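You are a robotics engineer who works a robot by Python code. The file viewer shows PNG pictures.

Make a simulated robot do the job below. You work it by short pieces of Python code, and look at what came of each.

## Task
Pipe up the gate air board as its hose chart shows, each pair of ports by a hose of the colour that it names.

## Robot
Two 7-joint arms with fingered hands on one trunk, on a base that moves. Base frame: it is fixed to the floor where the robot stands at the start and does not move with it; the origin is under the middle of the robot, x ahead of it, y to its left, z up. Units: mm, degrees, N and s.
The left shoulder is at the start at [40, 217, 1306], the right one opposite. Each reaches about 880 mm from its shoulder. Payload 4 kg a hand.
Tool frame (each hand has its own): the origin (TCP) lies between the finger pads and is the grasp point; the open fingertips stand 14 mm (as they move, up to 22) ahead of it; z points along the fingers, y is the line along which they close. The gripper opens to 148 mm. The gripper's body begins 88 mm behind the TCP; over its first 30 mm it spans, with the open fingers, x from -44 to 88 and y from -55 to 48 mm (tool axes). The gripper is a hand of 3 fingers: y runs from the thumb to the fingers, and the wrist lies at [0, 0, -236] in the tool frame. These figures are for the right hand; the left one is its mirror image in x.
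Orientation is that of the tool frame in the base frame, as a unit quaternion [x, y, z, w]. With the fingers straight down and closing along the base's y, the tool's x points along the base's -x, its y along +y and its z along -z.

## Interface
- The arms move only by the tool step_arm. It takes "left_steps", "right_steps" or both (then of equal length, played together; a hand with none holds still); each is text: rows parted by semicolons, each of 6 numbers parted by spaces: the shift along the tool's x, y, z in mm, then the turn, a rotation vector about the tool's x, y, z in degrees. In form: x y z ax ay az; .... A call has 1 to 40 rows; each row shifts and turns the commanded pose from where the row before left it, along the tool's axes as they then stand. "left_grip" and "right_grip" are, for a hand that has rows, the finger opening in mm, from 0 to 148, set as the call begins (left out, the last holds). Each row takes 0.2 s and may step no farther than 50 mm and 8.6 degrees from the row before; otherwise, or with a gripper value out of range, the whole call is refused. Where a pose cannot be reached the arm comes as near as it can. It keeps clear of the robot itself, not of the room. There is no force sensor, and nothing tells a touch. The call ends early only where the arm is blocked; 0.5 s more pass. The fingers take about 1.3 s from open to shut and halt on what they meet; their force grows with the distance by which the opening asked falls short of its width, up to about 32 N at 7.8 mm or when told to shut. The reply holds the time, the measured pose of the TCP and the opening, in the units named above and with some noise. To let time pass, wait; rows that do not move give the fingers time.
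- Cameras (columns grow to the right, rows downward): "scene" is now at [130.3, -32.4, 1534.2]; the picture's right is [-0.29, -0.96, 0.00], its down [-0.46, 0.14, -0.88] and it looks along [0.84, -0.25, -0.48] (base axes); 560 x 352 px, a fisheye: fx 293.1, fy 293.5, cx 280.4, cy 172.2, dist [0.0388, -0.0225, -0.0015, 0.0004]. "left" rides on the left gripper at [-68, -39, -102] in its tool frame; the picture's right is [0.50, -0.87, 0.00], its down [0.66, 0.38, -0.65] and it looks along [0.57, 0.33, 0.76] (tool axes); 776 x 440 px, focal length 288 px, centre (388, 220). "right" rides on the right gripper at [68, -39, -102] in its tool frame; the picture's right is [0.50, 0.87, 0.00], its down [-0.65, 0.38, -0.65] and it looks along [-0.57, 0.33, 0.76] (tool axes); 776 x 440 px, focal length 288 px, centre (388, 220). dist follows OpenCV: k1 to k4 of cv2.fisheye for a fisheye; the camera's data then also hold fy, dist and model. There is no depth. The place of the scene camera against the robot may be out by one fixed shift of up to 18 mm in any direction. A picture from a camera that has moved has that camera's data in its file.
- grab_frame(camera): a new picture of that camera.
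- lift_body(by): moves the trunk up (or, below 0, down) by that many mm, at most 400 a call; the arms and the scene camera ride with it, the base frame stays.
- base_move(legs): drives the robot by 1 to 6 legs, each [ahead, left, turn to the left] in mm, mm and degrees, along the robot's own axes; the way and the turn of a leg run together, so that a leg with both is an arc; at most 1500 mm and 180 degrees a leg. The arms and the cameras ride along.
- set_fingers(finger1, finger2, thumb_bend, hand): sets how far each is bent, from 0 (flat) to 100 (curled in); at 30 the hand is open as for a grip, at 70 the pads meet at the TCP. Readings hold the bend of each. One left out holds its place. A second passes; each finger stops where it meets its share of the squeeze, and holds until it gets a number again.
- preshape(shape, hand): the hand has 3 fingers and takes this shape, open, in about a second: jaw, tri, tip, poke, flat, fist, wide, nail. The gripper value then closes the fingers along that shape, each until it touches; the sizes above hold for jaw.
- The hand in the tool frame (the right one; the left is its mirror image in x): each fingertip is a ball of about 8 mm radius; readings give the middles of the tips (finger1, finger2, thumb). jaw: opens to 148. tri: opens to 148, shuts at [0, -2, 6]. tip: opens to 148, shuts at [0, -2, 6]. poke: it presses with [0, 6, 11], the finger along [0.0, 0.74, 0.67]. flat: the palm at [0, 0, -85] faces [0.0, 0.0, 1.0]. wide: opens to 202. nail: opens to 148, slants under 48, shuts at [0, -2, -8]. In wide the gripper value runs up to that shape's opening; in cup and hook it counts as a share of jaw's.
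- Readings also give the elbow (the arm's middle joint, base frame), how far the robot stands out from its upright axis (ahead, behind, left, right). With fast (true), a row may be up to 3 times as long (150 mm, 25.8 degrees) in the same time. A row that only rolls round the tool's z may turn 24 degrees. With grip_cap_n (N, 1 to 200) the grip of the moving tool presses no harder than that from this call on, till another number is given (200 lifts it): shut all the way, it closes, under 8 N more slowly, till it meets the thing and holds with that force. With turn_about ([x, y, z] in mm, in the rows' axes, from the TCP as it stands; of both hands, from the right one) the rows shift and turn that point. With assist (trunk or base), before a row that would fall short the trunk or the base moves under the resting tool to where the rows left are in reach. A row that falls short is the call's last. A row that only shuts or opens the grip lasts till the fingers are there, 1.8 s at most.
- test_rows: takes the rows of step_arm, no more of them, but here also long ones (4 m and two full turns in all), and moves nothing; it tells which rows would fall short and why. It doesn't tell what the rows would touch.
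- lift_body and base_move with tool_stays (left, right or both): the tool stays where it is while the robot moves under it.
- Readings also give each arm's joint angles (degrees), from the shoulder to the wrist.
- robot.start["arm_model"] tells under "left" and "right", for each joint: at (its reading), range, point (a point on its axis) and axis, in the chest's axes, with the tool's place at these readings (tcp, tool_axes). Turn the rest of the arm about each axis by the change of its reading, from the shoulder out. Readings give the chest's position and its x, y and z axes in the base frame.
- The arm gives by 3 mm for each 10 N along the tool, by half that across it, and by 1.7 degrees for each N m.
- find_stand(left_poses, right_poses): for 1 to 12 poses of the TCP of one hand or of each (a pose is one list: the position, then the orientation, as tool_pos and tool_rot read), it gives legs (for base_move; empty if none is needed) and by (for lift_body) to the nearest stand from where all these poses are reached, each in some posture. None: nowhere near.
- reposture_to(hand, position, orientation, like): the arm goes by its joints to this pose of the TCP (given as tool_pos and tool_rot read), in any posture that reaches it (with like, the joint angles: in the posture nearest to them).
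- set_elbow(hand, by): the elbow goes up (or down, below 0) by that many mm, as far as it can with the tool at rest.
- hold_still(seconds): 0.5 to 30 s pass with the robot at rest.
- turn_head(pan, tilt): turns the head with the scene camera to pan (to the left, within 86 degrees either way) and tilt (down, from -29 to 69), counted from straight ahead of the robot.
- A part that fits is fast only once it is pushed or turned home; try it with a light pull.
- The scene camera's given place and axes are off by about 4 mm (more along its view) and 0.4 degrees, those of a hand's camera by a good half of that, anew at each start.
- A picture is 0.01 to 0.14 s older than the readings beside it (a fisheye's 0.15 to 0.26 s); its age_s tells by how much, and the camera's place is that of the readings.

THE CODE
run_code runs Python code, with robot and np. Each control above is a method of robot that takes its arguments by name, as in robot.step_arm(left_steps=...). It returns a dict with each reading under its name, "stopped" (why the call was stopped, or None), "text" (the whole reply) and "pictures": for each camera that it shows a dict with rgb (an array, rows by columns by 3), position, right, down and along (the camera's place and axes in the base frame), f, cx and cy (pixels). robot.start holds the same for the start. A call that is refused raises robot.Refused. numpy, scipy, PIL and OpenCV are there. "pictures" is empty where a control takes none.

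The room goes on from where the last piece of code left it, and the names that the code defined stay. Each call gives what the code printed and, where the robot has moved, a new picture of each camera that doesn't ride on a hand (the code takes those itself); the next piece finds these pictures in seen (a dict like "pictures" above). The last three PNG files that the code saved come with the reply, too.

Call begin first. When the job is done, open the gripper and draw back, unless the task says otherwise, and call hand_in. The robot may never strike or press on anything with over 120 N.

Request:
begin()

```text
The code runs in /workdir/runs/start0.
time: 0.0
left_tool_pos: [504.6, 132.9, 986.2]
left_tool_rot: [0.0, 1.0, -0.001, 0.0]
left_finger_gap: 148.0
left_shape: jaw
left_bend: [30.0, 30.0, 30.0]
left_fingertips: [[-70.3, 40.9, 5.3], [71.4, 41.4, 6.0], [0.0, -82.3, 6.7]]
left_joint angles: [85.3, 30.2, -97.9, 97.4, -124.8, 96.3, -51.2]
left_elbow: [369.6, 370.2, 1273.2]
right_tool_pos: [424.0, -305.2, 987.2]
right_tool_rot: [0.0, 1.0, 0.0, -0.001]
right_finger_gap: 147.7
right_shape: jaw
right_bend: [30.0, 30.0, 30.0]
right_fingertips: [[72.1, 41.7, 6.1], [-71.3, 41.0, 5.9], [0.1, -81.9, 6.8]]
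right_joint angles: [61.6, 58.6, -68.1, 116.5, -142.3, 114.8, 106.5]
right_elbow: [234.9, -515.5, 1214.5]
trunk travel left (down, up): [-475.0, 31.0]
robot x, y, heading: [1.5, -0.8, 0.0]
stands out: [599.0, 276.0, 441.0, 589.0]
chest position: [5.5, -0.8, 1305.1]
chest axes: [[1.0, 0.0, -0.0045], [0.0, 1.0, 0.0008], [0.0045, -0.0008, 1.0]]
head pan, tilt: [-16.8, 28.3]
at 0 s; pictures: scene
```

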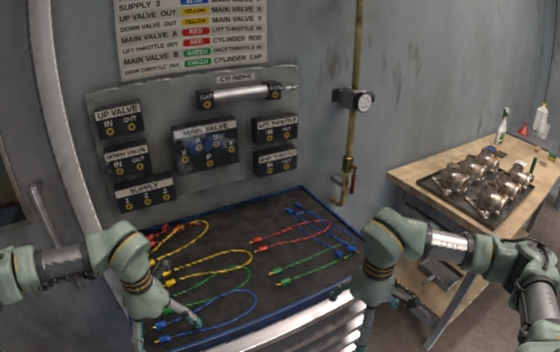

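```python
from PIL import Image
import cv2
print(robot.start.keys())
print(robot.start['arm_model'])
def save(p,name,s=1):
    im=Image.fromarray(np.asarray(p['rgb']).astype(np.uint8))
    if s!=1: im=im.resize((int(im.width*s),int(im.height*s)),Image.LANCZOS)
    im.save(name)
r=robot.turn_head(pan=0,tilt=5)
print(r['text'])
p=r['pictures']['scene']; print({k:v for k,v in p.items() if k!='rgb'})
save(p,'a.png',3)
for h in ['left','right']:
    r=robot.grab_frame(camera=h); print(r['text'])
    p=r['pictures'][h]; print({k:v for k,v in p.items() if k!='rgb'})
    save(p,h+'.png',1.5)
```

```text
dict_keys(['stopped', 'text', 'time', 'left_tool_pos', 'left_tool_rot', 'left_finger_gap', 'left_shape', 'left_bend', 'left_fingertips', 'left_joint angles', 'left_elbow', 'right_tool_pos', 'right_tool_rot', 'right_finger_gap', 'right_shape', 'right_bend', 'right_fingertips', 'right_joint angles', 'right_elbow', 'trunk travel left (down, up)', 'robot x, y, heading', 'stands out', 'chest position', 'chest axes', 'head pan, tilt', 'pictures', 'arm_model'])
{'left': {'at': [85.31, 30.18, -97.87, 97.43, -124.77, 96.3, -51.16], 'range': [[-66.0, 170.0], [-23.0, 147.0], [-147.0, 147.0], [2.0, 144.0], [-164.0, 164.0], [-164.0, 164.0], [-172.0, 172.0]], 'point': [[34.2, 147.5, 0.9], [34.2, 217.7, 0.8], [128.6, 272.7, -6.6], [363.6, 375.5, -29.0], [424.1, 305.9, -46.3], [494.0, 133.2, -77.3], [494.4, 133.1, -132.3]], 'axis': [[0.0, -1.0, 0.0008], [0.0773, 0.0008, 0.997], [-0.8619, -0.5026, 0.0673], [-0.1452, 0.1175, -0.9824], [-0.3704, 0.9143, 0.1641], [0.5391, 0.675, 0.5038], [-0.0078, 0.001, 1.0]], 'slides': [False, False, False, False, False, False, False], 'tcp': [495.9, 133.0, -313.0], 'tool_axes': [[-1.0, -0.0001, -0.0078], [-0.0001, 1.0, -0.001], [0.0078, -0.001, -1.0]]}, 'right':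 {'at': [61.59, 58.65, -68.05, 116.52, -142.27, 114.83, 106.53], 'range': [[-66.0, 170.0], [-23.0, 147.0], [-147.0, 147.0], [2.0, 144.0], [-164.0, 164.0], [-164.0, 164.0], [-172.0, 172.0]], 'point': [[34.2, -145.3, 1.1], [34.2, -215.5, 1.2], [84.4, -309.0, -25.7], [228.0, -512.9, -89.6], [303.4, -457.1, -90.6], [412.6, -303.5, -77.5], [413.0, -303.5, -132.5]], 'axis': [[0.0, -1.0, 0.0008], [-0.4718, -0.0007, -0.8817], [0.4587, -0.8542, -0.2448], [0.1562, -0.1936, 0.9686], [0.5778, 0.8132, 0.0694], [-0.2425, 0.8302, -0.502], [0.0078, 0.0001, -1.0]], 'slides': [False, False, False, False, False, False, False], 'tcp': [414.4, -303.5, -313.2], 'tool_axes': [[-1.0, -0.0001, -0.0078], [-0.0001, 1.0, 0.0001], [0.0078, 0.0001, -1.0]]}}
time: 1.3
left_tool_pos: [504.4, 133.2, 985.8]
left_tool_rot: [0.0, 1.0, 0.0, 0.0]
left_finger_gap: 148.0
left_shape: jaw
left_bend: [30.0, 30.0, 30.0]
left_fingertips: [[-70.3, 40.9, 5.3], [71.4, 41.4, 6.0], [0.0, -82.3, 6.7]]
left_joint angles: [85.3, 30.2, -97.9, 97.4, -124.7, 96.3, -51.2]
left_elbow: [369.6, 370.2, 1273.2]
right_tool_pos: [423.7, -305.0, 987.0]
right_tool_rot: [0.0, 1.0, 0.001, -0.001]
right_finger_gap: 147.7
right_shape: jaw
right_bend: [30.0, 30.0, 30.0]
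right_fingertips: [[72.1, 41.7, 6.1], [-71.3, 41.0, 5.9], [0.1, -81.9, 6.8]]
right_joint angles: [61.6, 58.6, -68.0, 116.5, -142.2, 114.8, 106.5]
right_elbow: [234.9, -515.5, 1214.5]
trunk travel left (down, up): [-475.0, 31.0]
robot x, y, heading: [1.5, -0.8, 0.0]
stands out: [599.0, 276.0, 441.0, 589.0]
chest position: [5.6, -0.9, 1305.1]
chest axes: [[1.0, 0.0, -0.0045], [0.0, 1.0, 0.0009], [0.0045, -0.0009, 1.0]]
head pan, tilt: [0.1, 5.0]
Traceback (most recent call last):
  File "code1", line 12, in <module>
    p=r['pictures']['scene']; print({k:v for k,v in p.items() if k!='rgb'})
      ~~~~~~~~~~~~~^^^^^^^^^
KeyError: 'scene'
at 1 s; pictures: scene
```

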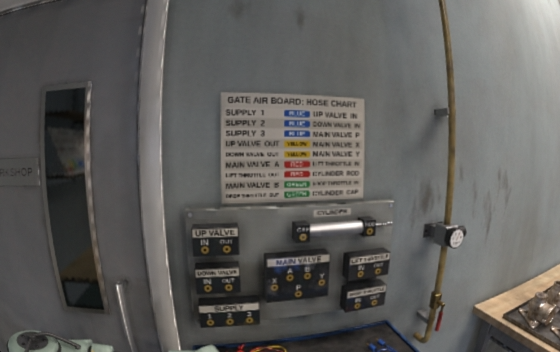

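```python
def grab(c):
    r=robot.grab_frame(camera=c); return r['pictures'][c]
def info(p): print({k:v for k,v in p.items() if k!='rgb'})
def crop(p,name,box,s=4):
    im=Image.fromarray(np.asarray(p['rgb']).astype(np.uint8)).crop(box)
    im=im.resize((int(im.width*s),int(im.height*s)),Image.BICUBIC); im.save(name)
p=grab('scene'); info(p)
crop(p,'a.png',(170,80,410,340),5)
for h in ['left','right']:
    p=grab(h); info(p)
    save(p,h+'.png',1.5)
```

```text
{'position': array([ 1.3810e+02, -1.2000e+00,  1.5792e+03]), 'right': array([ 1.4e-03, -1.0e+00, -9.0e-04]), 'down': array([-9.230e-02,  8.000e-04, -9.957e-01]), 'along': array([ 0.9957,  0.0015, -0.0923]), 'f': 293.1, 'cx': 280.4, 'cy': 172.2, 'fy': 293.5, 'dist': array([ 0.0388, -0.0225, -0.0015,  0.0004]), 'model': 'fisheye', 'age_s': 0.22}
{'position': array([ 571.1,   92.8, 1089.4]), 'right': array([-5.004e-01, -8.658e-01, -3.000e-04]), 'down': array([-0.6533,  0.3774,  0.6563]), 'along': array([-0.5681,  0.3286, -0.7545]), 'f': 288.2, 'cx': 388.0, 'cy': 220.0, 'age_s': 0.029}
{'position': array([ 354.9, -344.1, 1087.6]), 'right': array([-0.4997,  0.8661,  0.0036]), 'down': array([0.657 , 0.3764, 0.6533]), 'along': array([ 0.5645,  0.3288, -0.7571]), 'f': 288.2, 'cx': 388.0, 'cy': 220.0, 'age_s': 0.051}
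at 1 s; pictures: a.png, left.png, right.png
```

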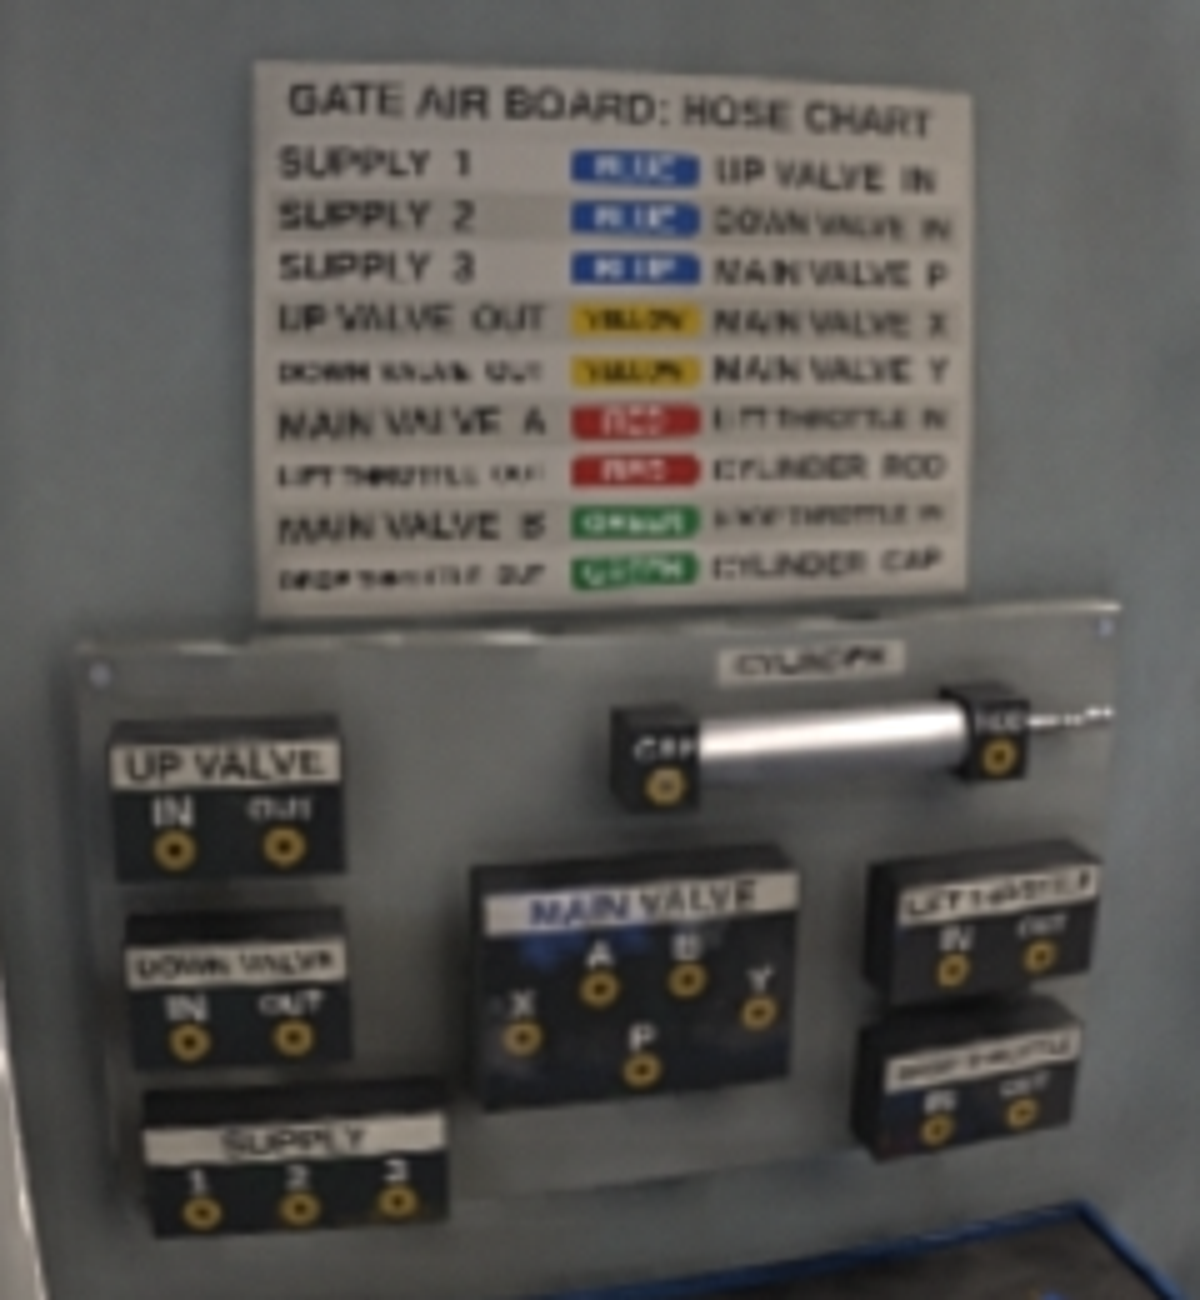

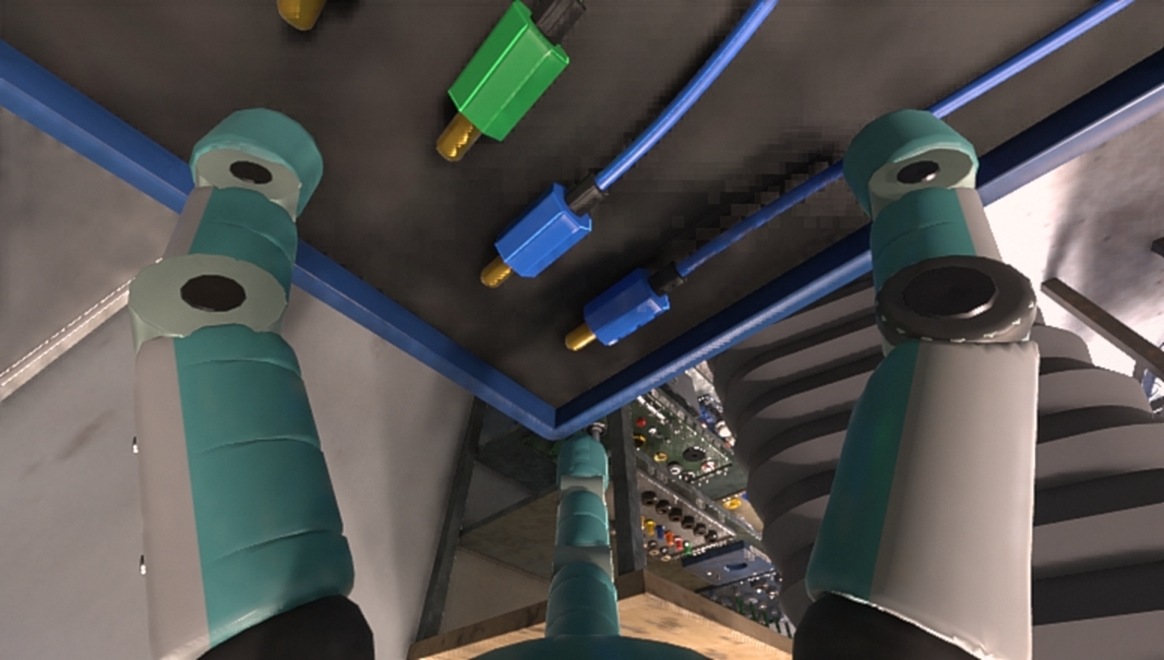

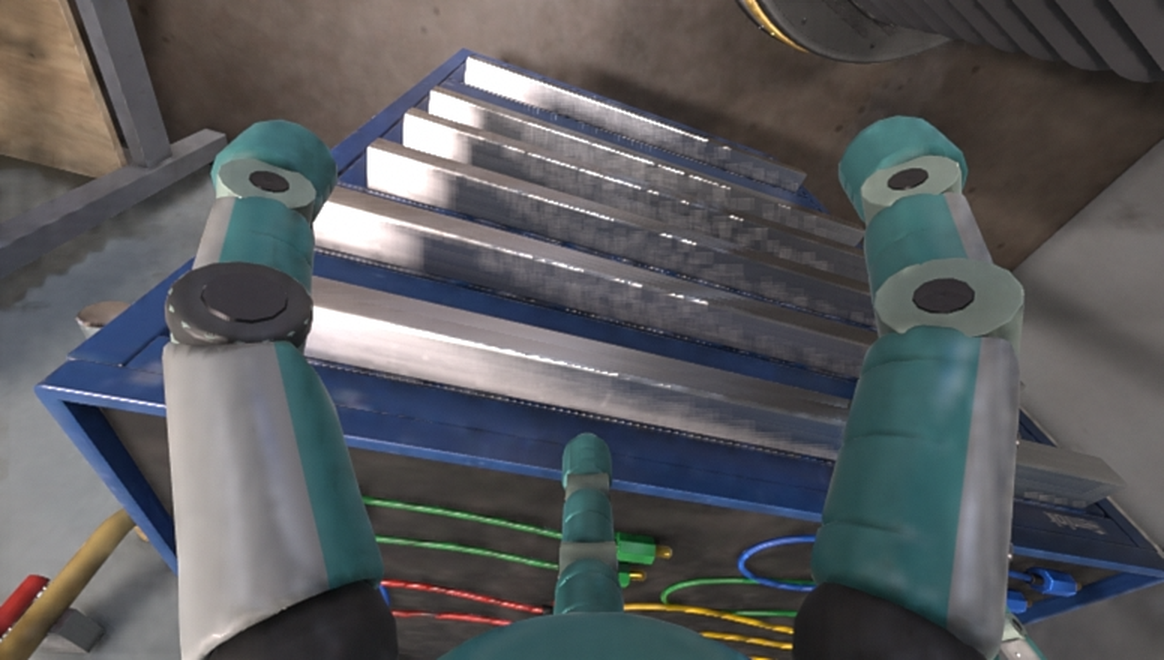

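```python
r=robot.turn_head(pan=-5,tilt=45)
p=grab('scene'); info(p)
save(p,'a.png',3)
S1=p
```

```text
{'position': array([ 121.4,   -9.6, 1504.5]), 'right': array([-8.790e-02, -9.961e-01, -4.000e-04]), 'down': array([-0.7062,  0.0626, -0.7052]), 'along': array([ 0.7025, -0.0617, -0.709 ]), 'f': 293.1, 'cx': 280.4, 'cy': 172.2, 'fy': 293.5, 'dist': array([ 0.0388, -0.0225, -0.0015,  0.0004]), 'model': 'fisheye', 'age_s': 0.228}
at 3 s; pictures: scene, a.png
```

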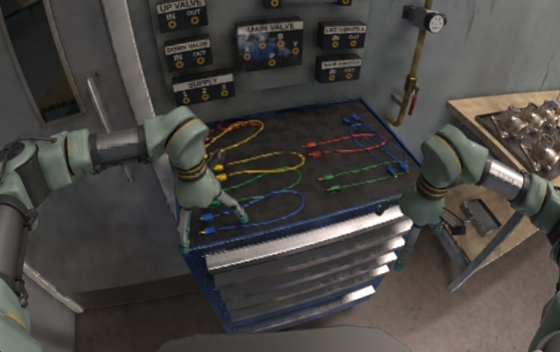

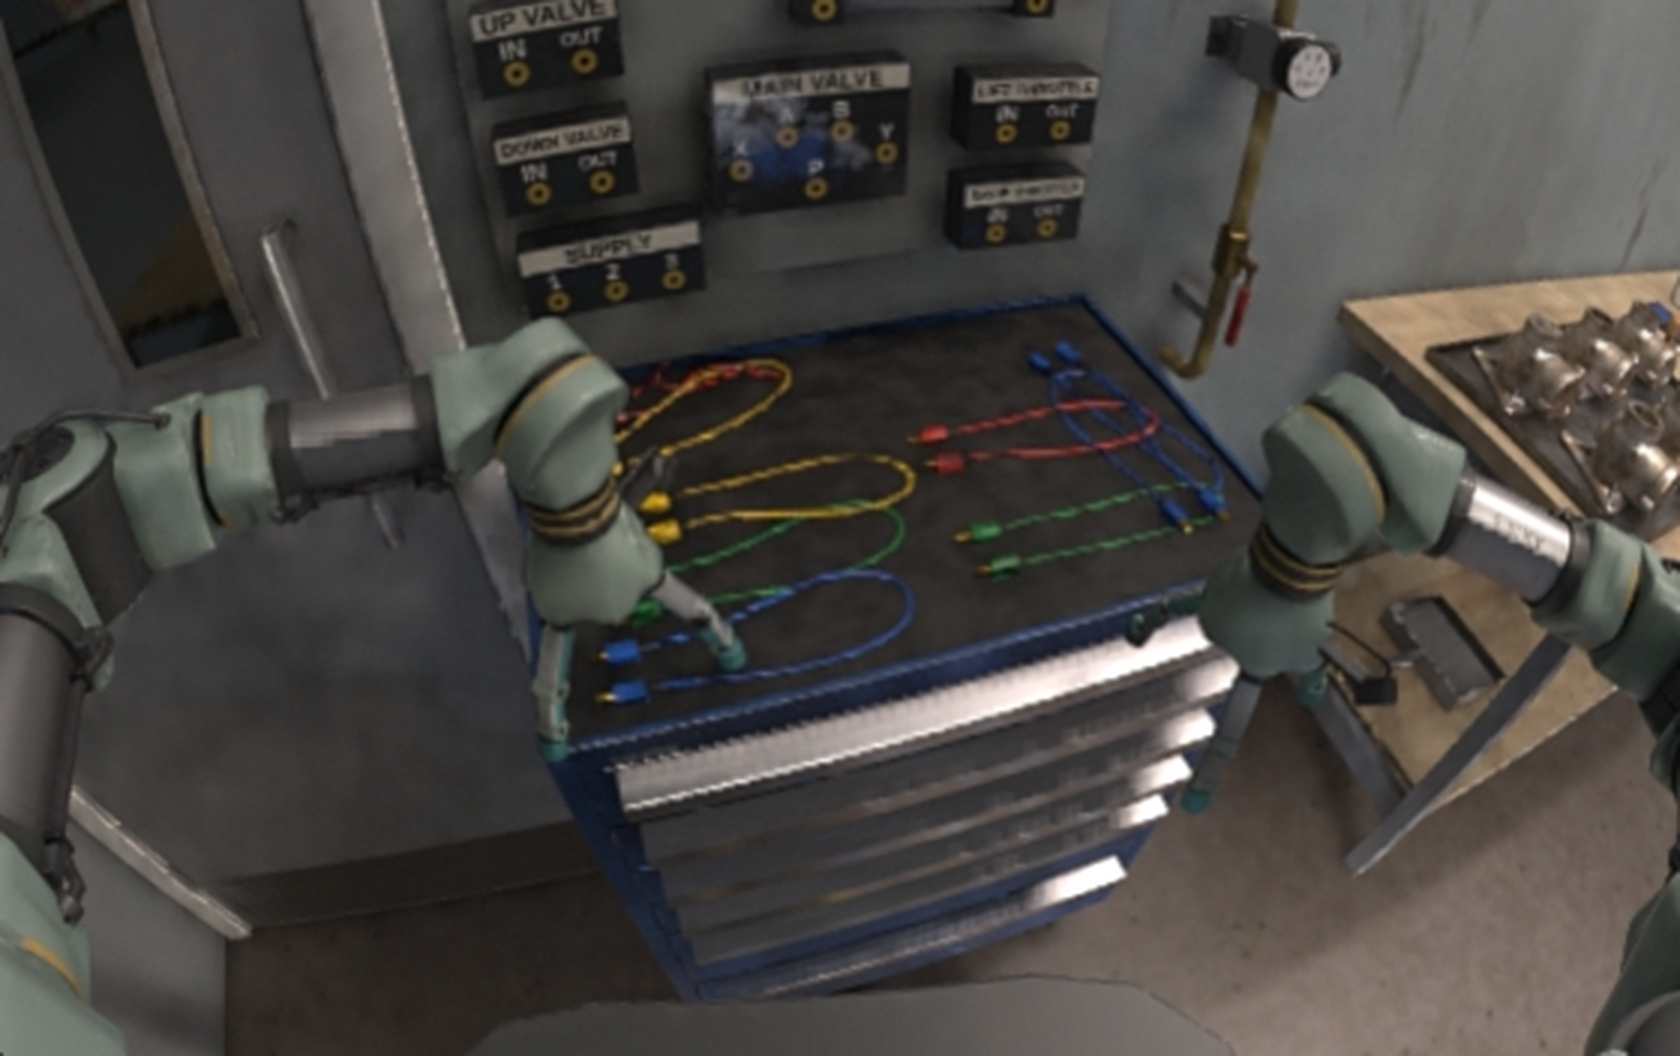

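```python
lib = r'''
import numpy as np, cv2, time
from PIL import Image, ImageDraw
from scipy.spatial.transform import Rotation as Rot
np.set_printoptions(precision=2,suppress=True,linewidth=150)
ST={}
def upd(r):
    for k,v in r.items():
        if k not in('pictures','text'): ST[k]=v
    return r
def pose(h):
    return np.array(ST[h+'_tool_pos'],float), Rot.from_quat(ST[h+'_tool_rot']).as_matrix()
def grab(c):
    r=robot.grab_frame(camera=c); upd(r); p=r['pictures'][c]
    if c!='scene' and (c+'_tool_pos') in r:
        p['tool']=pose(c)
    return p
def unit(v): v=np.array(v,float); return v/np.linalg.norm(v)
def ray(p,u,v):
    if p.get('model')=='fisheye':
        K=np.array([[p['f'],0,p['cx']],[0,p['fy'],p['cy']],[0,0,1.]])
        x,y=cv2.fisheye.undistortPoints(np.array([[[u,v]]],float),K,np.array(p['dist'],float))[0,0]
    else:
        x,y=(u-p['cx'])/p['f'],(v-p['cy'])/p['f']
    return np.array(p['position'],float),unit(np.array(p['along'])+x*np.array(p['right'])+y*np.array(p['down']))
def proj(p,P):
    P=np.array(P,float); d=P-np.array(p['position'])
    x,y,z=d@np.array(p['right']),d@np.array(p['down']),d@np.array(p['along'])
    if p.get('model')=='fisheye':
        r=np.hypot(x,y); th=np.arctan2(r,z); k=p['dist']
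        td=th*(1+k[0]*th**2+k[1]*th**4+k[2]*th**6+k[3]*th**8)
        return np.stack([p['cx']+p['f']*td*x/r,p['cy']+p['fy']*td*y/r],-1)
    return np.stack([p['cx']+p['f']*x/z,p['cy']+p['f']*y/z],-1)
def tri(rays):
    A=np.zeros((3,3));b=np.zeros(3)
    for o,d in rays:
        M=np.eye(3)-np.outer(d,d);A+=M;b+=M@o
    X=np.linalg.solve(A,b)
    return X,[float(np.linalg.norm(np.cross(X-o,d))) for o,d in rays]
def onplane(p,u,v,P0,n=(0,0,1)):
    o,d=ray(p,u,v); n=np.array(n,float)
    if np.isscalar(P0): P0=np.array([0,0,P0])
    return o+d*((P0-o)@n)/(d@n)
def img(p): return Image.fromarray(np.asarray(p['rgb']).astype(np.uint8))
def save(p,name,s=1):
    im=img(p)
    if s!=1: im=im.resize((int(im.width*s),int(im.height*s)),Image.BICUBIC)
    im.save(name)
def crop(p,name,box,s=4):
    im=img(p).crop(box); im=im.resize((int(im.width*s),int(im.height*s)),Image.BICUBIC); im.save(name)
def rows_between(p0,R0,p1,R1,ds=35,da=7,n=None):
    rv=Rot.from_matrix(R0.T@R1).as_rotvec()
    if n is None: n=max(1,int(np.ceil(max(np.linalg.norm(p1-p0)/ds,np.degrees(np.linalg.norm(rv))/da))))
    out=[];R=R0.copy();dR=Rot.from_rotvec(rv/n).as_matrix()
    for i in range(n):
        out.append(np.r_[R.T@(p1-p0)/n,np.degrees(rv/n)]); R=R@dR
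    return out
def txt(rows): return '; '.join(' '.join('%.3f'%x for x in r) for r in rows)
def path_rows(h,wps,ds=35,da=7):
    p0,R0=pose(h); rows=[]
    for p1,R1 in wps:
        p1=p0 if p1 is None else np.array(p1,float); R1=R0 if R1 is None else R1
        rows+=rows_between(p0,R0,p1,R1,ds,da); p0,R0=p1,R1
    return rows,p0,R0
def step(h,rows,grip=None,**kw):
    r=None
    for i in range(0,len(rows),40):
        a={h+'_steps':txt(rows[i:i+40])}
        if grip is not None and i==0: a[h+'_grip']=grip
        r=upd(robot.step_arm(**a,**kw))
        if r['stopped']: print('STOPPED',r['stopped']); break
    return r
def perr(h,p1,R1):
    p,R=pose(h); return p-p1,np.degrees(Rot.from_matrix(R@R1.T).as_rotvec())
def go(h,p1=None,R1=None,grip=None,ds=35,da=7,via=(),quiet=False,**kw):
    rows,p1,R1=path_rows(h,list(via)+[(p1,R1)],ds,da)
    r=step(h,rows,grip,**kw)
    e,ea=perr(h,p1,R1)
    if not quiet: print(h,'at',pose(h)[0],'err',e,ea,'gap',ST[h+'_finger_gap'],'q',ST[h+'_joint angles'])
    return r
def test(h,p1=None,R1=None,via=()):
    rows,_,_=path_rows(h,list(via)+[(p1,R1)],400,60)
    r=robot.test_rows(**{h+'_steps':txt(rows)}); return r
def Rz(a): return Rot.from_euler('z',a,degrees=True).as_matrix()
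def Ry(a): return Rot.from_euler('y',a,degrees=True).as_matrix()
def Rx(a): return Rot.from_euler('x',a,degrees=True).as_matrix()
def quat(R): return [float(x) for x in Rot.from_matrix(R).as_quat()]
RDOWN=np.diag([-1.,1,-1])
'''
open('lib.py','w').write(lib); exec(lib)
r=upd(robot.hold_still(seconds=0.5))
r=go('left',[520,160,1150],RDOWN)
print(r['text']); print(r['pictures'].keys())
L1=grab('left'); save(L1,'left.png',2)
print(L1.keys())
```

```text
left at [ 521.5  158.9 1151.8] err [ 1.5 -1.1  1.8] [0. 0. 0.] gap 148.0 q [104.3, 32.6, -96.5, 94.4, -113.6, 110.0, -64.4]
time: 5.3
left_tool_pos: [521.5, 158.9, 1151.8]
left_tool_rot: [0.0, 1.0, 0.0, 0.0]
left_finger_gap: 148.0
left_shape: jaw
left_bend: [30.0, 30.0, 30.0]
left_fingertips: [[-70.3, 40.9, 5.3], [71.4, 41.4, 6.0], [0.0, -82.3, 6.7]]
left_joint angles: [104.3, 32.6, -96.5, 94.4, -113.6, 110.0, -64.4]
left_elbow: [355.4, 387.9, 1382.4]
right_tool_pos: [423.6, -304.8, 987.1]
right_tool_rot: [0.0, 1.0, 0.0, -0.001]
right_finger_gap: 147.7
right_shape: jaw
right_bend: [30.0, 30.0, 30.0]
right_fingertips: [[72.1, 41.7, 6.1], [-71.3, 41.0, 5.9], [0.1, -81.9, 6.8]]
right_joint angles: [61.6, 58.6, -68.0, 116.5, -142.2, 114.8, 106.5]
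right_elbow: [234.9, -515.5, 1214.5]
left joints allow a turn about the tool's z of: [110.0, -260.0]
trunk travel left (down, up): [-475.0, 31.0]
robot x, y, heading: [1.5, -0.8, 0.0]
stands out: [615.0, 276.0, 456.0, 589.0]
chest position: [5.4, -0.7, 1305.1]
chest axes: [[1.0, 0.0, -0.0044], [0.0, 1.0, 0.0007], [0.0044, -0.0007, 1.0]]
head pan, tilt: [-5.0, 44.9]
dict_keys([])
dict_keys(['position', 'right', 'down', 'along', 'f', 'cx', 'cy', 'age_s', 'rgb'])
at 5 s; pictures: scene, left.png
```

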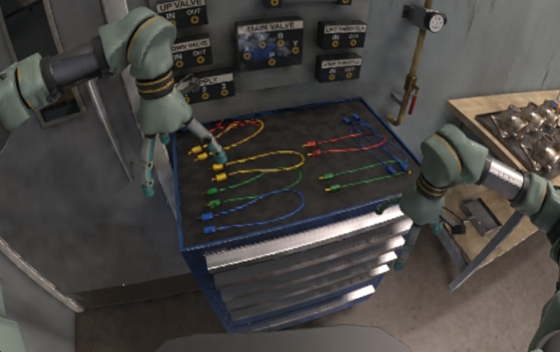

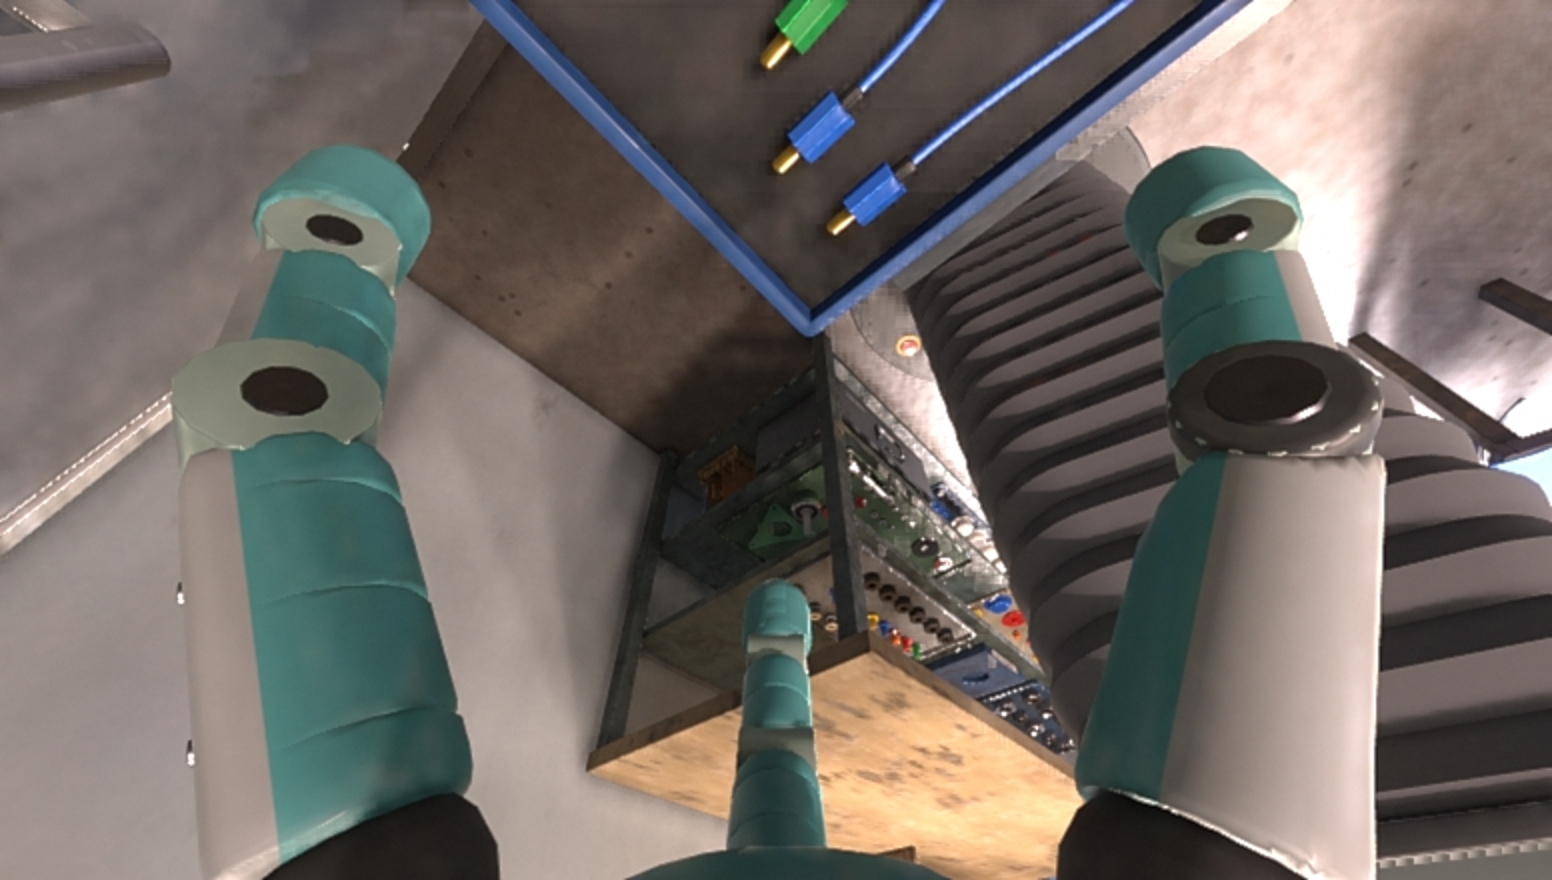

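```python
L0=dict(position=[571.1,92.8,1089.4],right=[-0.5004,-0.8658,-0.0003],down=[-0.6533,0.3774,0.6563],along=[-0.5681,0.3286,-0.7545],f=288.2,cx=388,cy=220)
for a,b in [((488,281),(780,168)),((572,344),(833,229)),((556,430),(811,326)),((448,153),(768,62)),((603,182),(861,89)),((682,270),(914,160))]:
    print(tri([ray(L0,a[0]/1.5,a[1]/1.5),ray(L1,b[0]/2,b[1]/2)]))
S2=grab('scene')
crop(S2,'a.png',(150,70,440,270),5)
for uv in [(1085,298),(548,752),(1205,582)]:
    print(onplane(S1,uv[0]/3,uv[1]/3,880))
```

```text
(array([518.97, 156.97, 977.22]), [0.01577783956597544, 0.01577783956593903])
(array([481.77, 148.67, 975.95]), [0.05988546131291638, 0.059885461312944636])
(array([438.59, 183.06, 973.34]), [0.23574259409335666, 0.23574259409338655])
(array([555.82, 141.11, 977.76]), [0.5970774514197235, 0.597077451419927])
(array([527.35, 112.06, 971.94]), [0.6120110462846393, 0.6120110462847275])
(array([491.37, 103.24, 975.56]), [0.24147335747469906, 0.24147335747460236])
[1141.54 -443.82  880.  ]
[488.34 201.8  880.  ]
[ 618.63 -411.55  880.  ]
at 5 s; pictures: a.png
```

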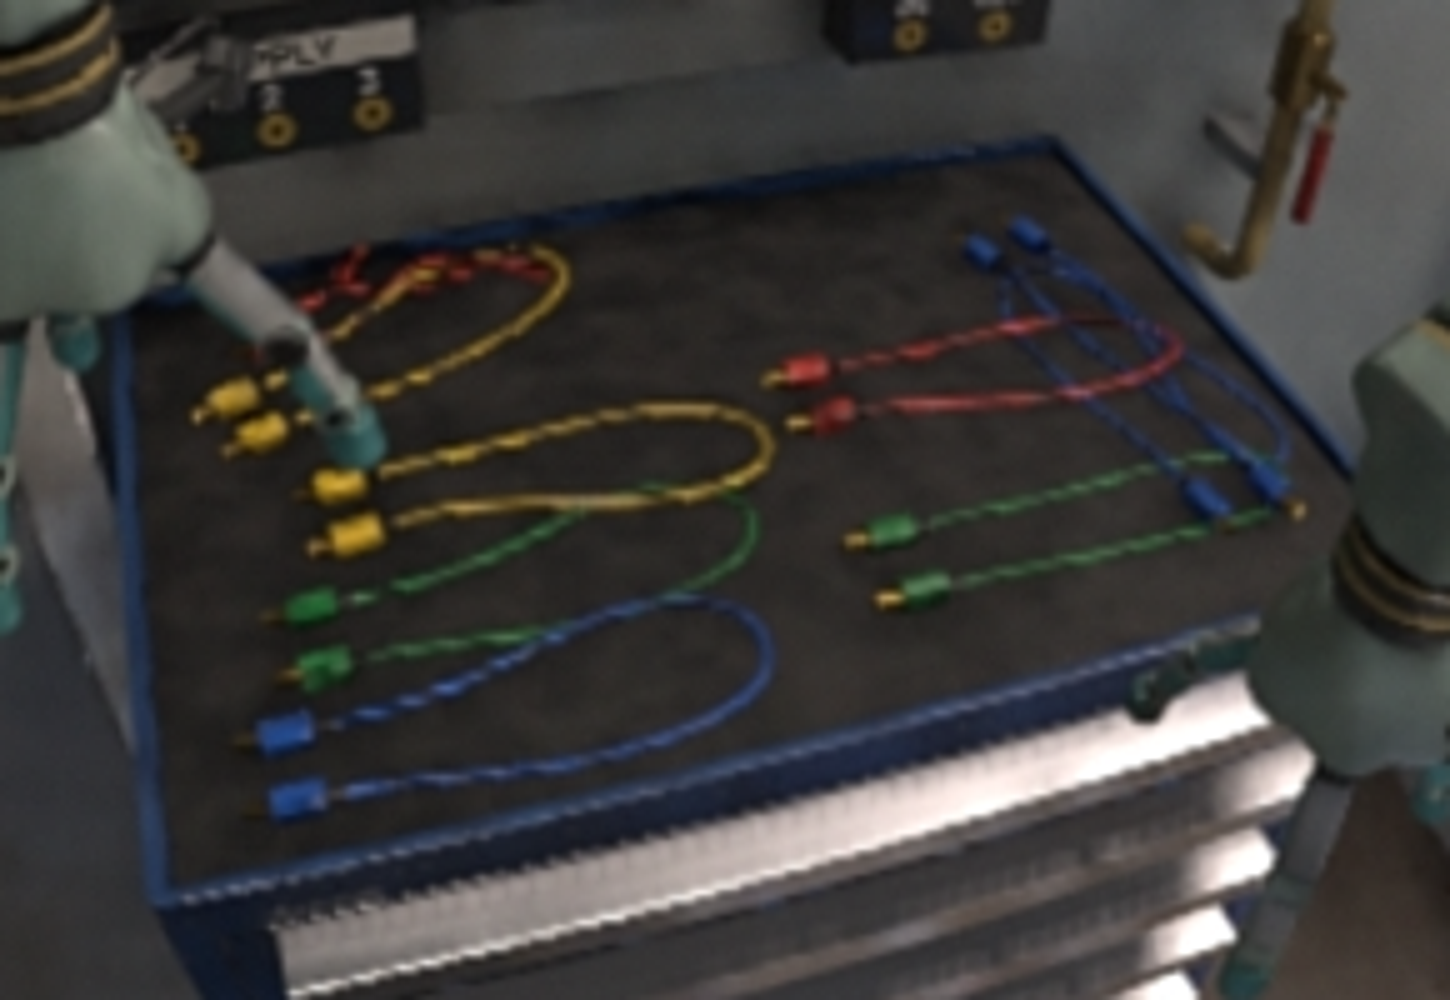

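```python
def sc(u,v): return (150+u/5,70+v/5)
for uv in [(1057,143),(160,898),(122,305),(1255,612),(1350,470)]:
    print(onplane(S2,*sc(*uv),975))
for uv in [(285,737),(298,800),(310,607),(322,668),(340,487),(358,535),(232,398),(260,435),(810,370),(835,415),(890,530),(925,590),(983,252),(1030,235),(1205,500),(1266,485)]:
    print(uv,onplane(S2,*sc(*uv),976))
r=go('right',[430,-330,1170],RDOWN)
r=go('left',[500,300,1150],RDOWN)
S3=grab('scene')
crop(S3,'a.png',(150,0,440,270),5)
```

```text
[ 991.28 -378.29  975.  ]
[434.97 171.55 975.  ]
[855.77 258.55 975.  ]
[ 548.12 -350.46  975.  ]
[ 643.57 -450.57  975.  ]
(285, 737) [516.4 122.1 976. ]
(298, 800) [481.71 113.85 976.  ]
(310, 607) [594.1  115.72 976.  ]
(322, 668) [555.47 107.32 976.  ]
(340, 487) [676.94 105.91 976.  ]
(358, 535) [640.93  94.37 976.  ]
(232, 398) [755.75 173.8  976.  ]
(260, 435) [722.39 153.77 976.  ]
(810, 370) [ 748.98 -154.47  976.  ]
(835, 415) [ 709.75 -161.77  976.  ]
(890, 530) [ 620.74 -174.24  976.  ]
(925, 590) [ 579.03 -183.37  976.  ]
(983, 252) [ 857.3  -285.46  976.  ]
(1030, 235) [ 874.85 -322.38  976.  ]
(1205, 500) [ 627.   -351.11  976.  ]
(1266, 485) [ 635.18 -391.85  976.  ]
right at [ 429.8 -330.3 1169.2] err [-0.2 -0.3 -0.8] [0.11 0.11 0.  ] gap 147.7 q [90.3, 60.9, -70.1, 112.6, -134.9, 138.8, 90.0]
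left at [ 499.8  300.4 1150.9] err [-0.2  0.4  0.9] [-0.11  0.    0.  ] gap 148.0 q [108.4, 51.1, -101.8, 98.8, -114.2, 110.5, -79.3]
at 9 s; pictures: scene, a.png
```

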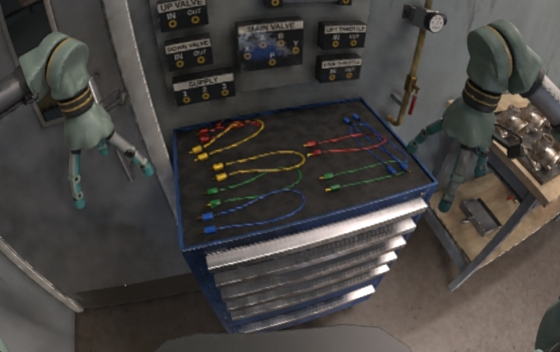

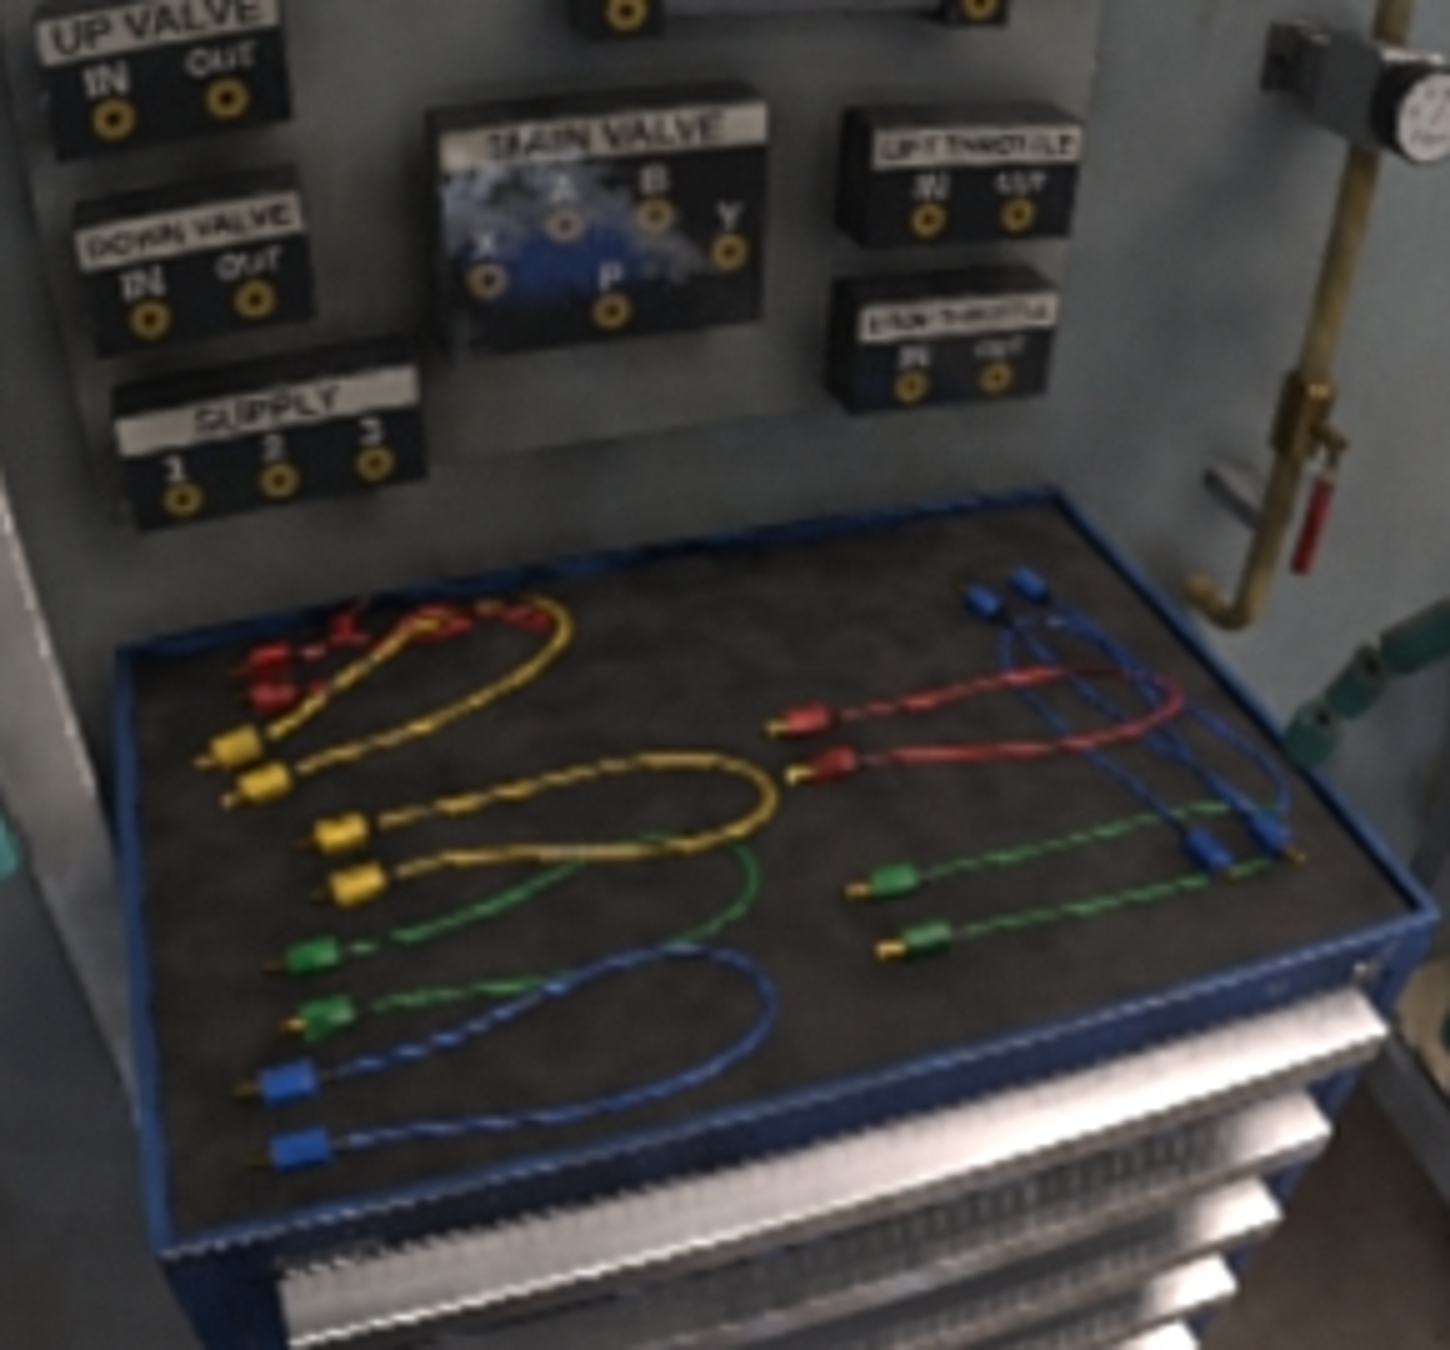

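```python
ims=[]
for g in [100,70,50,40,30,20,10,0]:
    r=step('right',[np.zeros(6)],grip=g)
    print(g,ST['right_finger_gap'],ST['right_bend'],ST['right_fingertips'])
    if g in(50,30,20,0): ims.append(grab('right')['rgb'])
Image.fromarray(np.vstack([np.hstack(ims[:2]),np.hstack(ims[2:])]).astype(np.uint8)).save('a.png')
for sh in ['tri','tip','nail']:
    r=upd(robot.preshape(shape=sh,hand='right'))
    for g in [50,30,20,0]:
        r=step('right',[np.zeros(6)],grip=g)
        print(sh,g,ST['right_finger_gap'],ST['right_bend'],ST['right_fingertips'])
```

```text
100 97.6 [43.0, 43.0, 44.0] [[50.6, 29.3, 6.4], [-50.3, 29.1, 6.0], [-0.4, -58.8, 6.5]]
70 69.1 [51.0, 51.0, 51.0] [[36.8, 20.1, 5.8], [-36.5, 20.9, 5.9], [0.2, -42.2, 6.6]]
50 51.4 [57.0, 57.0, 56.0] [[27.6, 17.2, 4.7], [-28.2, 17.9, 4.7], [-0.2, -33.2, 6.0]]
40 37.6 [60.0, 60.0, 60.0] [[22.2, 13.9, 5.8], [-23.3, 13.9, 5.7], [-0.4, -26.8, 6.7]]
30 29.8 [62.0, 62.0, 62.0] [[19.6, 11.3, 5.6], [-18.7, 10.2, 5.4], [0.0, -23.0, 5.7]]
20 21.6 [67.0, 67.0, 65.0] [[12.8, 7.1, 3.0], [-13.1, 7.1, 3.9], [0.6, -14.7, 4.3]]
10 9.0 [70.0, 70.0, 68.0] [[7.7, 4.2, 4.0], [-7.5, 4.1, 4.1], [-0.9, -9.0, 5.5]]
0 0.0 [71.0, 71.0, 70.0] [[5.1, 3.2, 6.5], [-4.9, 3.5, 5.3], [-0.1, -5.4, 5.0]]
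tri 50 43.5 [64.0, 64.0, 57.0] [[17.5, 9.6, 3.3], [-18.1, 10.3, 2.8], [-0.3, -27.0, 4.4]]
tri 30 29.6 [62.0, 62.0, 62.0] [[18.9, 11.3, 6.4], [-19.0, 10.6, 6.7], [0.3, -22.4, 5.6]]
tri 20 19.5 [67.0, 67.0, 65.0] [[12.8, 6.7, 4.9], [-13.2, 6.5, 4.9], [0.3, -16.7, 4.6]]
tri 0 0.2 [71.0, 71.0, 70.0] [[4.9, 3.9, 6.1], [-5.3, 3.9, 5.6], [0.1, -4.6, 5.8]]
tip 50 50.4 [57.0, 57.0, 56.0] [[27.6, 16.6, 6.1], [-27.8, 15.9, 6.7], [-0.7, -33.3, 6.2]]
tip 30 30.1 [62.0, 62.0, 62.0] [[19.0, 11.1, 6.1], [-19.2, 10.8, 6.1], [0.5, -21.7, 4.9]]
tip 20 20.9 [69.0, 69.0, 65.0] [[11.0, 5.9, 3.4], [-11.9, 6.2, 3.4], [0.1, -14.1, 4.1]]
tip 0 0.4 [71.0, 71.0, 70.0] [[4.5, 2.9, 5.9], [-4.7, 2.4, 5.8], [0.3, -5.2, 5.4]]
nail 50 49.7 [60.0, 60.0, 49.0] [[27.4, 15.3, -7.6], [-30.0, 15.7, -6.2], [0.0, -32.7, -7.0]]
nail 30 27.6 [70.0, 71.0, 56.0] [[15.6, 8.5, -10.4], [-15.9, 8.9, -10.2], [-0.2, -22.0, -8.6]]
nail 20 17.0 [73.0, 73.0, 59.0] [[11.2, 6.0, -11.5], [-10.4, 5.7, -11.2], [0.2, -15.2, -10.4]]
nail 0 0.0 [75.0, 75.0, 64.0] [[5.8, 2.4, -7.7], [-4.9, 3.5, -7.9], [0.1, -5.9, -9.4]]
at 41 s; pictures: scene, a.png
```

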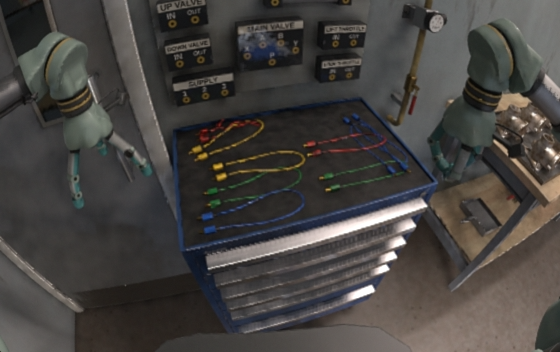

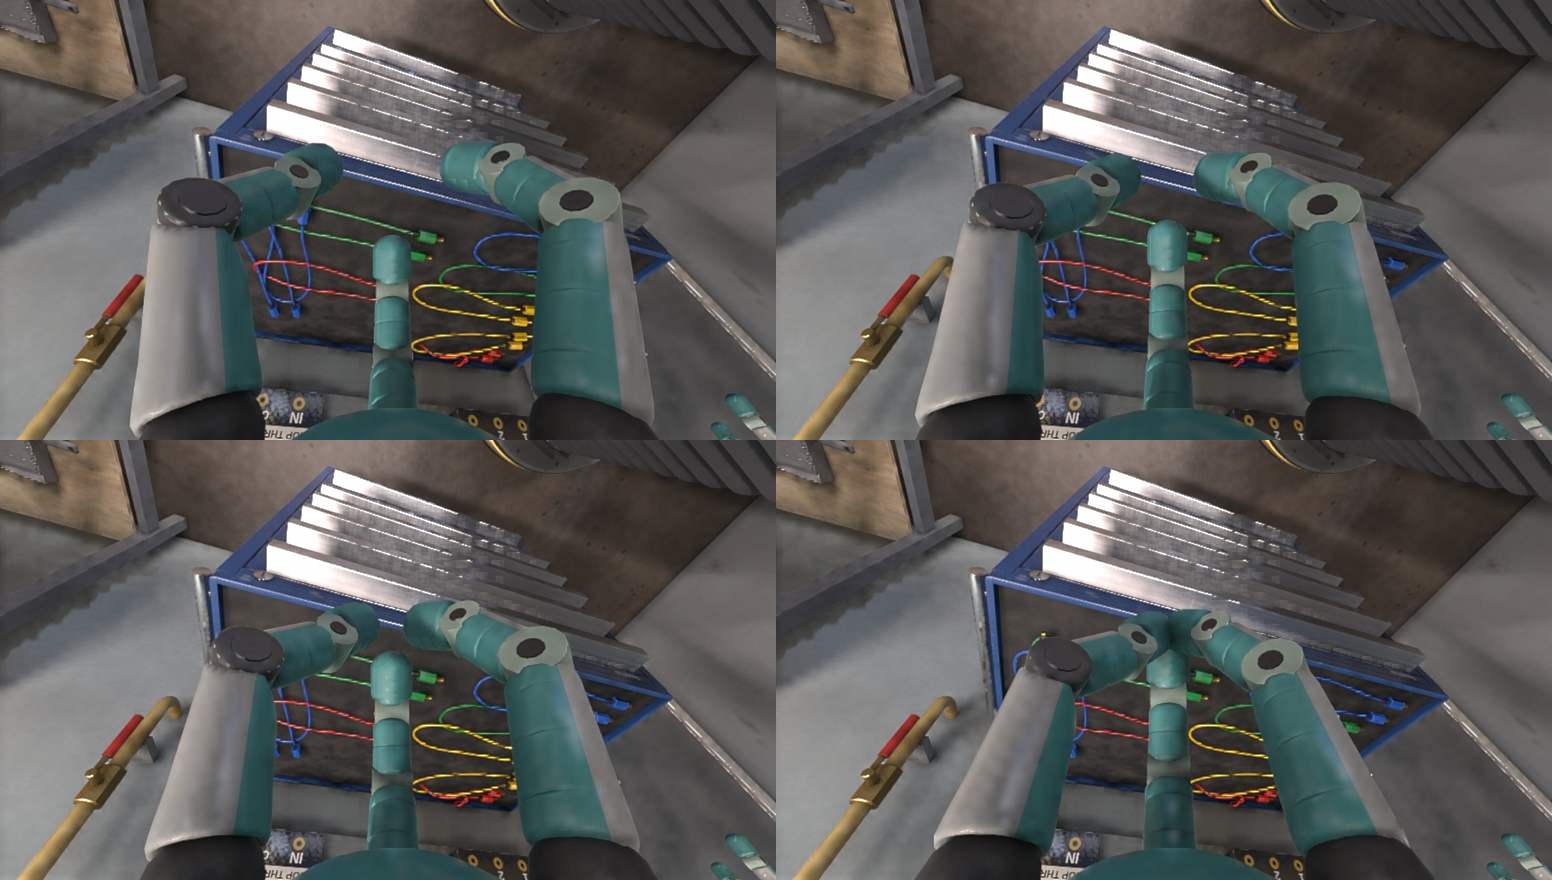

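```python
lib2=r'''
CAM={'left':dict(c=np.array([-68,-39,-102.]),right=np.array([0.5,-0.866,0]),down=np.array([0.655,0.378,-0.654]),along=np.array([0.567,0.327,0.756])),
     'right':dict(c=np.array([68,-39,-102.]),right=np.array([0.5,0.866,0]),down=np.array([-0.655,0.378,-0.654]),along=np.array([-0.567,0.327,0.756]))}
def camR(h):
    C=CAM[h]; M=np.stack([C['right'],C['down'],C['along']],1); U,_,Vt=np.linalg.svd(M); return U@Vt
def look_pose(h,cpos,target,down):
    a=unit(np.array(target,float)-cpos); d=np.array(down,float); d=unit(d-a*(d@a)); rt=np.cross(d,a)
    R=np.stack([rt,d,a],1)@camR(h).T
    return np.array(cpos,float)-R@CAM[h]['c'],R
'''
open('lib2.py','w').write(lib2); exec(lib2)
upd(robot.preshape(shape='jaw',hand='right'))
r=go('right',[400,-130,1230],RDOWN,grip=25)
p=grab('right'); P,R=pose('right')
print(R.T@(p['position']-P),R.T@p['right'],R.T@p['down'],R.T@p['along'])
# left hand: look horizontally toward -y at right hand
Pl,Rl=look_pose('left',[400,130,1240],[400,-130,1270],[0,0,1])
print(Pl,Rl)
print(test('left',Pl,Rl)['text'])
```

```text
right at [ 400.9 -128.7 1230.7] err [0.9 1.3 0.7] [0.   0.11 0.  ] gap 32.6 q [98.2, 32.0, -67.9, 115.8, -127.3, 142.7, 122.6]
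[  68.9   -40.4  -101.36] [ 0.5   0.87 -0.  ] [-0.66  0.38 -0.65] [-0.57  0.33  0.76]
[ 400.21    1.56 1247.31] [[ 0.5  -0.87 -0.  ]
 [-0.49 -0.28 -0.83]
 [ 0.72  0.41 -0.56]]
every row is in reach
left fingertips at the last pose, as now bent (base frame): [[329.0, 18.0, 1210.0], [400.0, -51.0, 1312.0], [471.0, 18.0, 1210.0]]
at 44 s; pictures: scene
```

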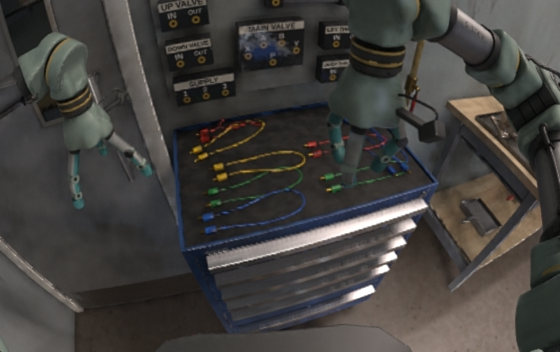

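```python
Pl,Rl=look_pose('left',[400,170,1260],[400,-130,1290],[0,0,1])
r=go('left',Pl,Rl)
print(ST['right_finger_gap'],ST['right_fingertips'])
p=grab('left'); H1=p
im=img(p).rotate(180).crop((238,90,538,350)).resize((1500,1300),Image.BICUBIC); im.save('a.png')
```

```text
left at [ 400.7   39.6 1265.3] err [ 0.49 -1.87 -0.05] [-0.15  0.08 -0.39] gap 148.0 q [84.2, 48.2, -61.6, 122.7, -85.0, 69.3, 84.9]
24.4 [[18.1, 11.0, 5.8], [-16.8, 9.8, 5.4], [0.4, -20.9, 5.5]]
at 49 s; pictures: scene, a.png
```

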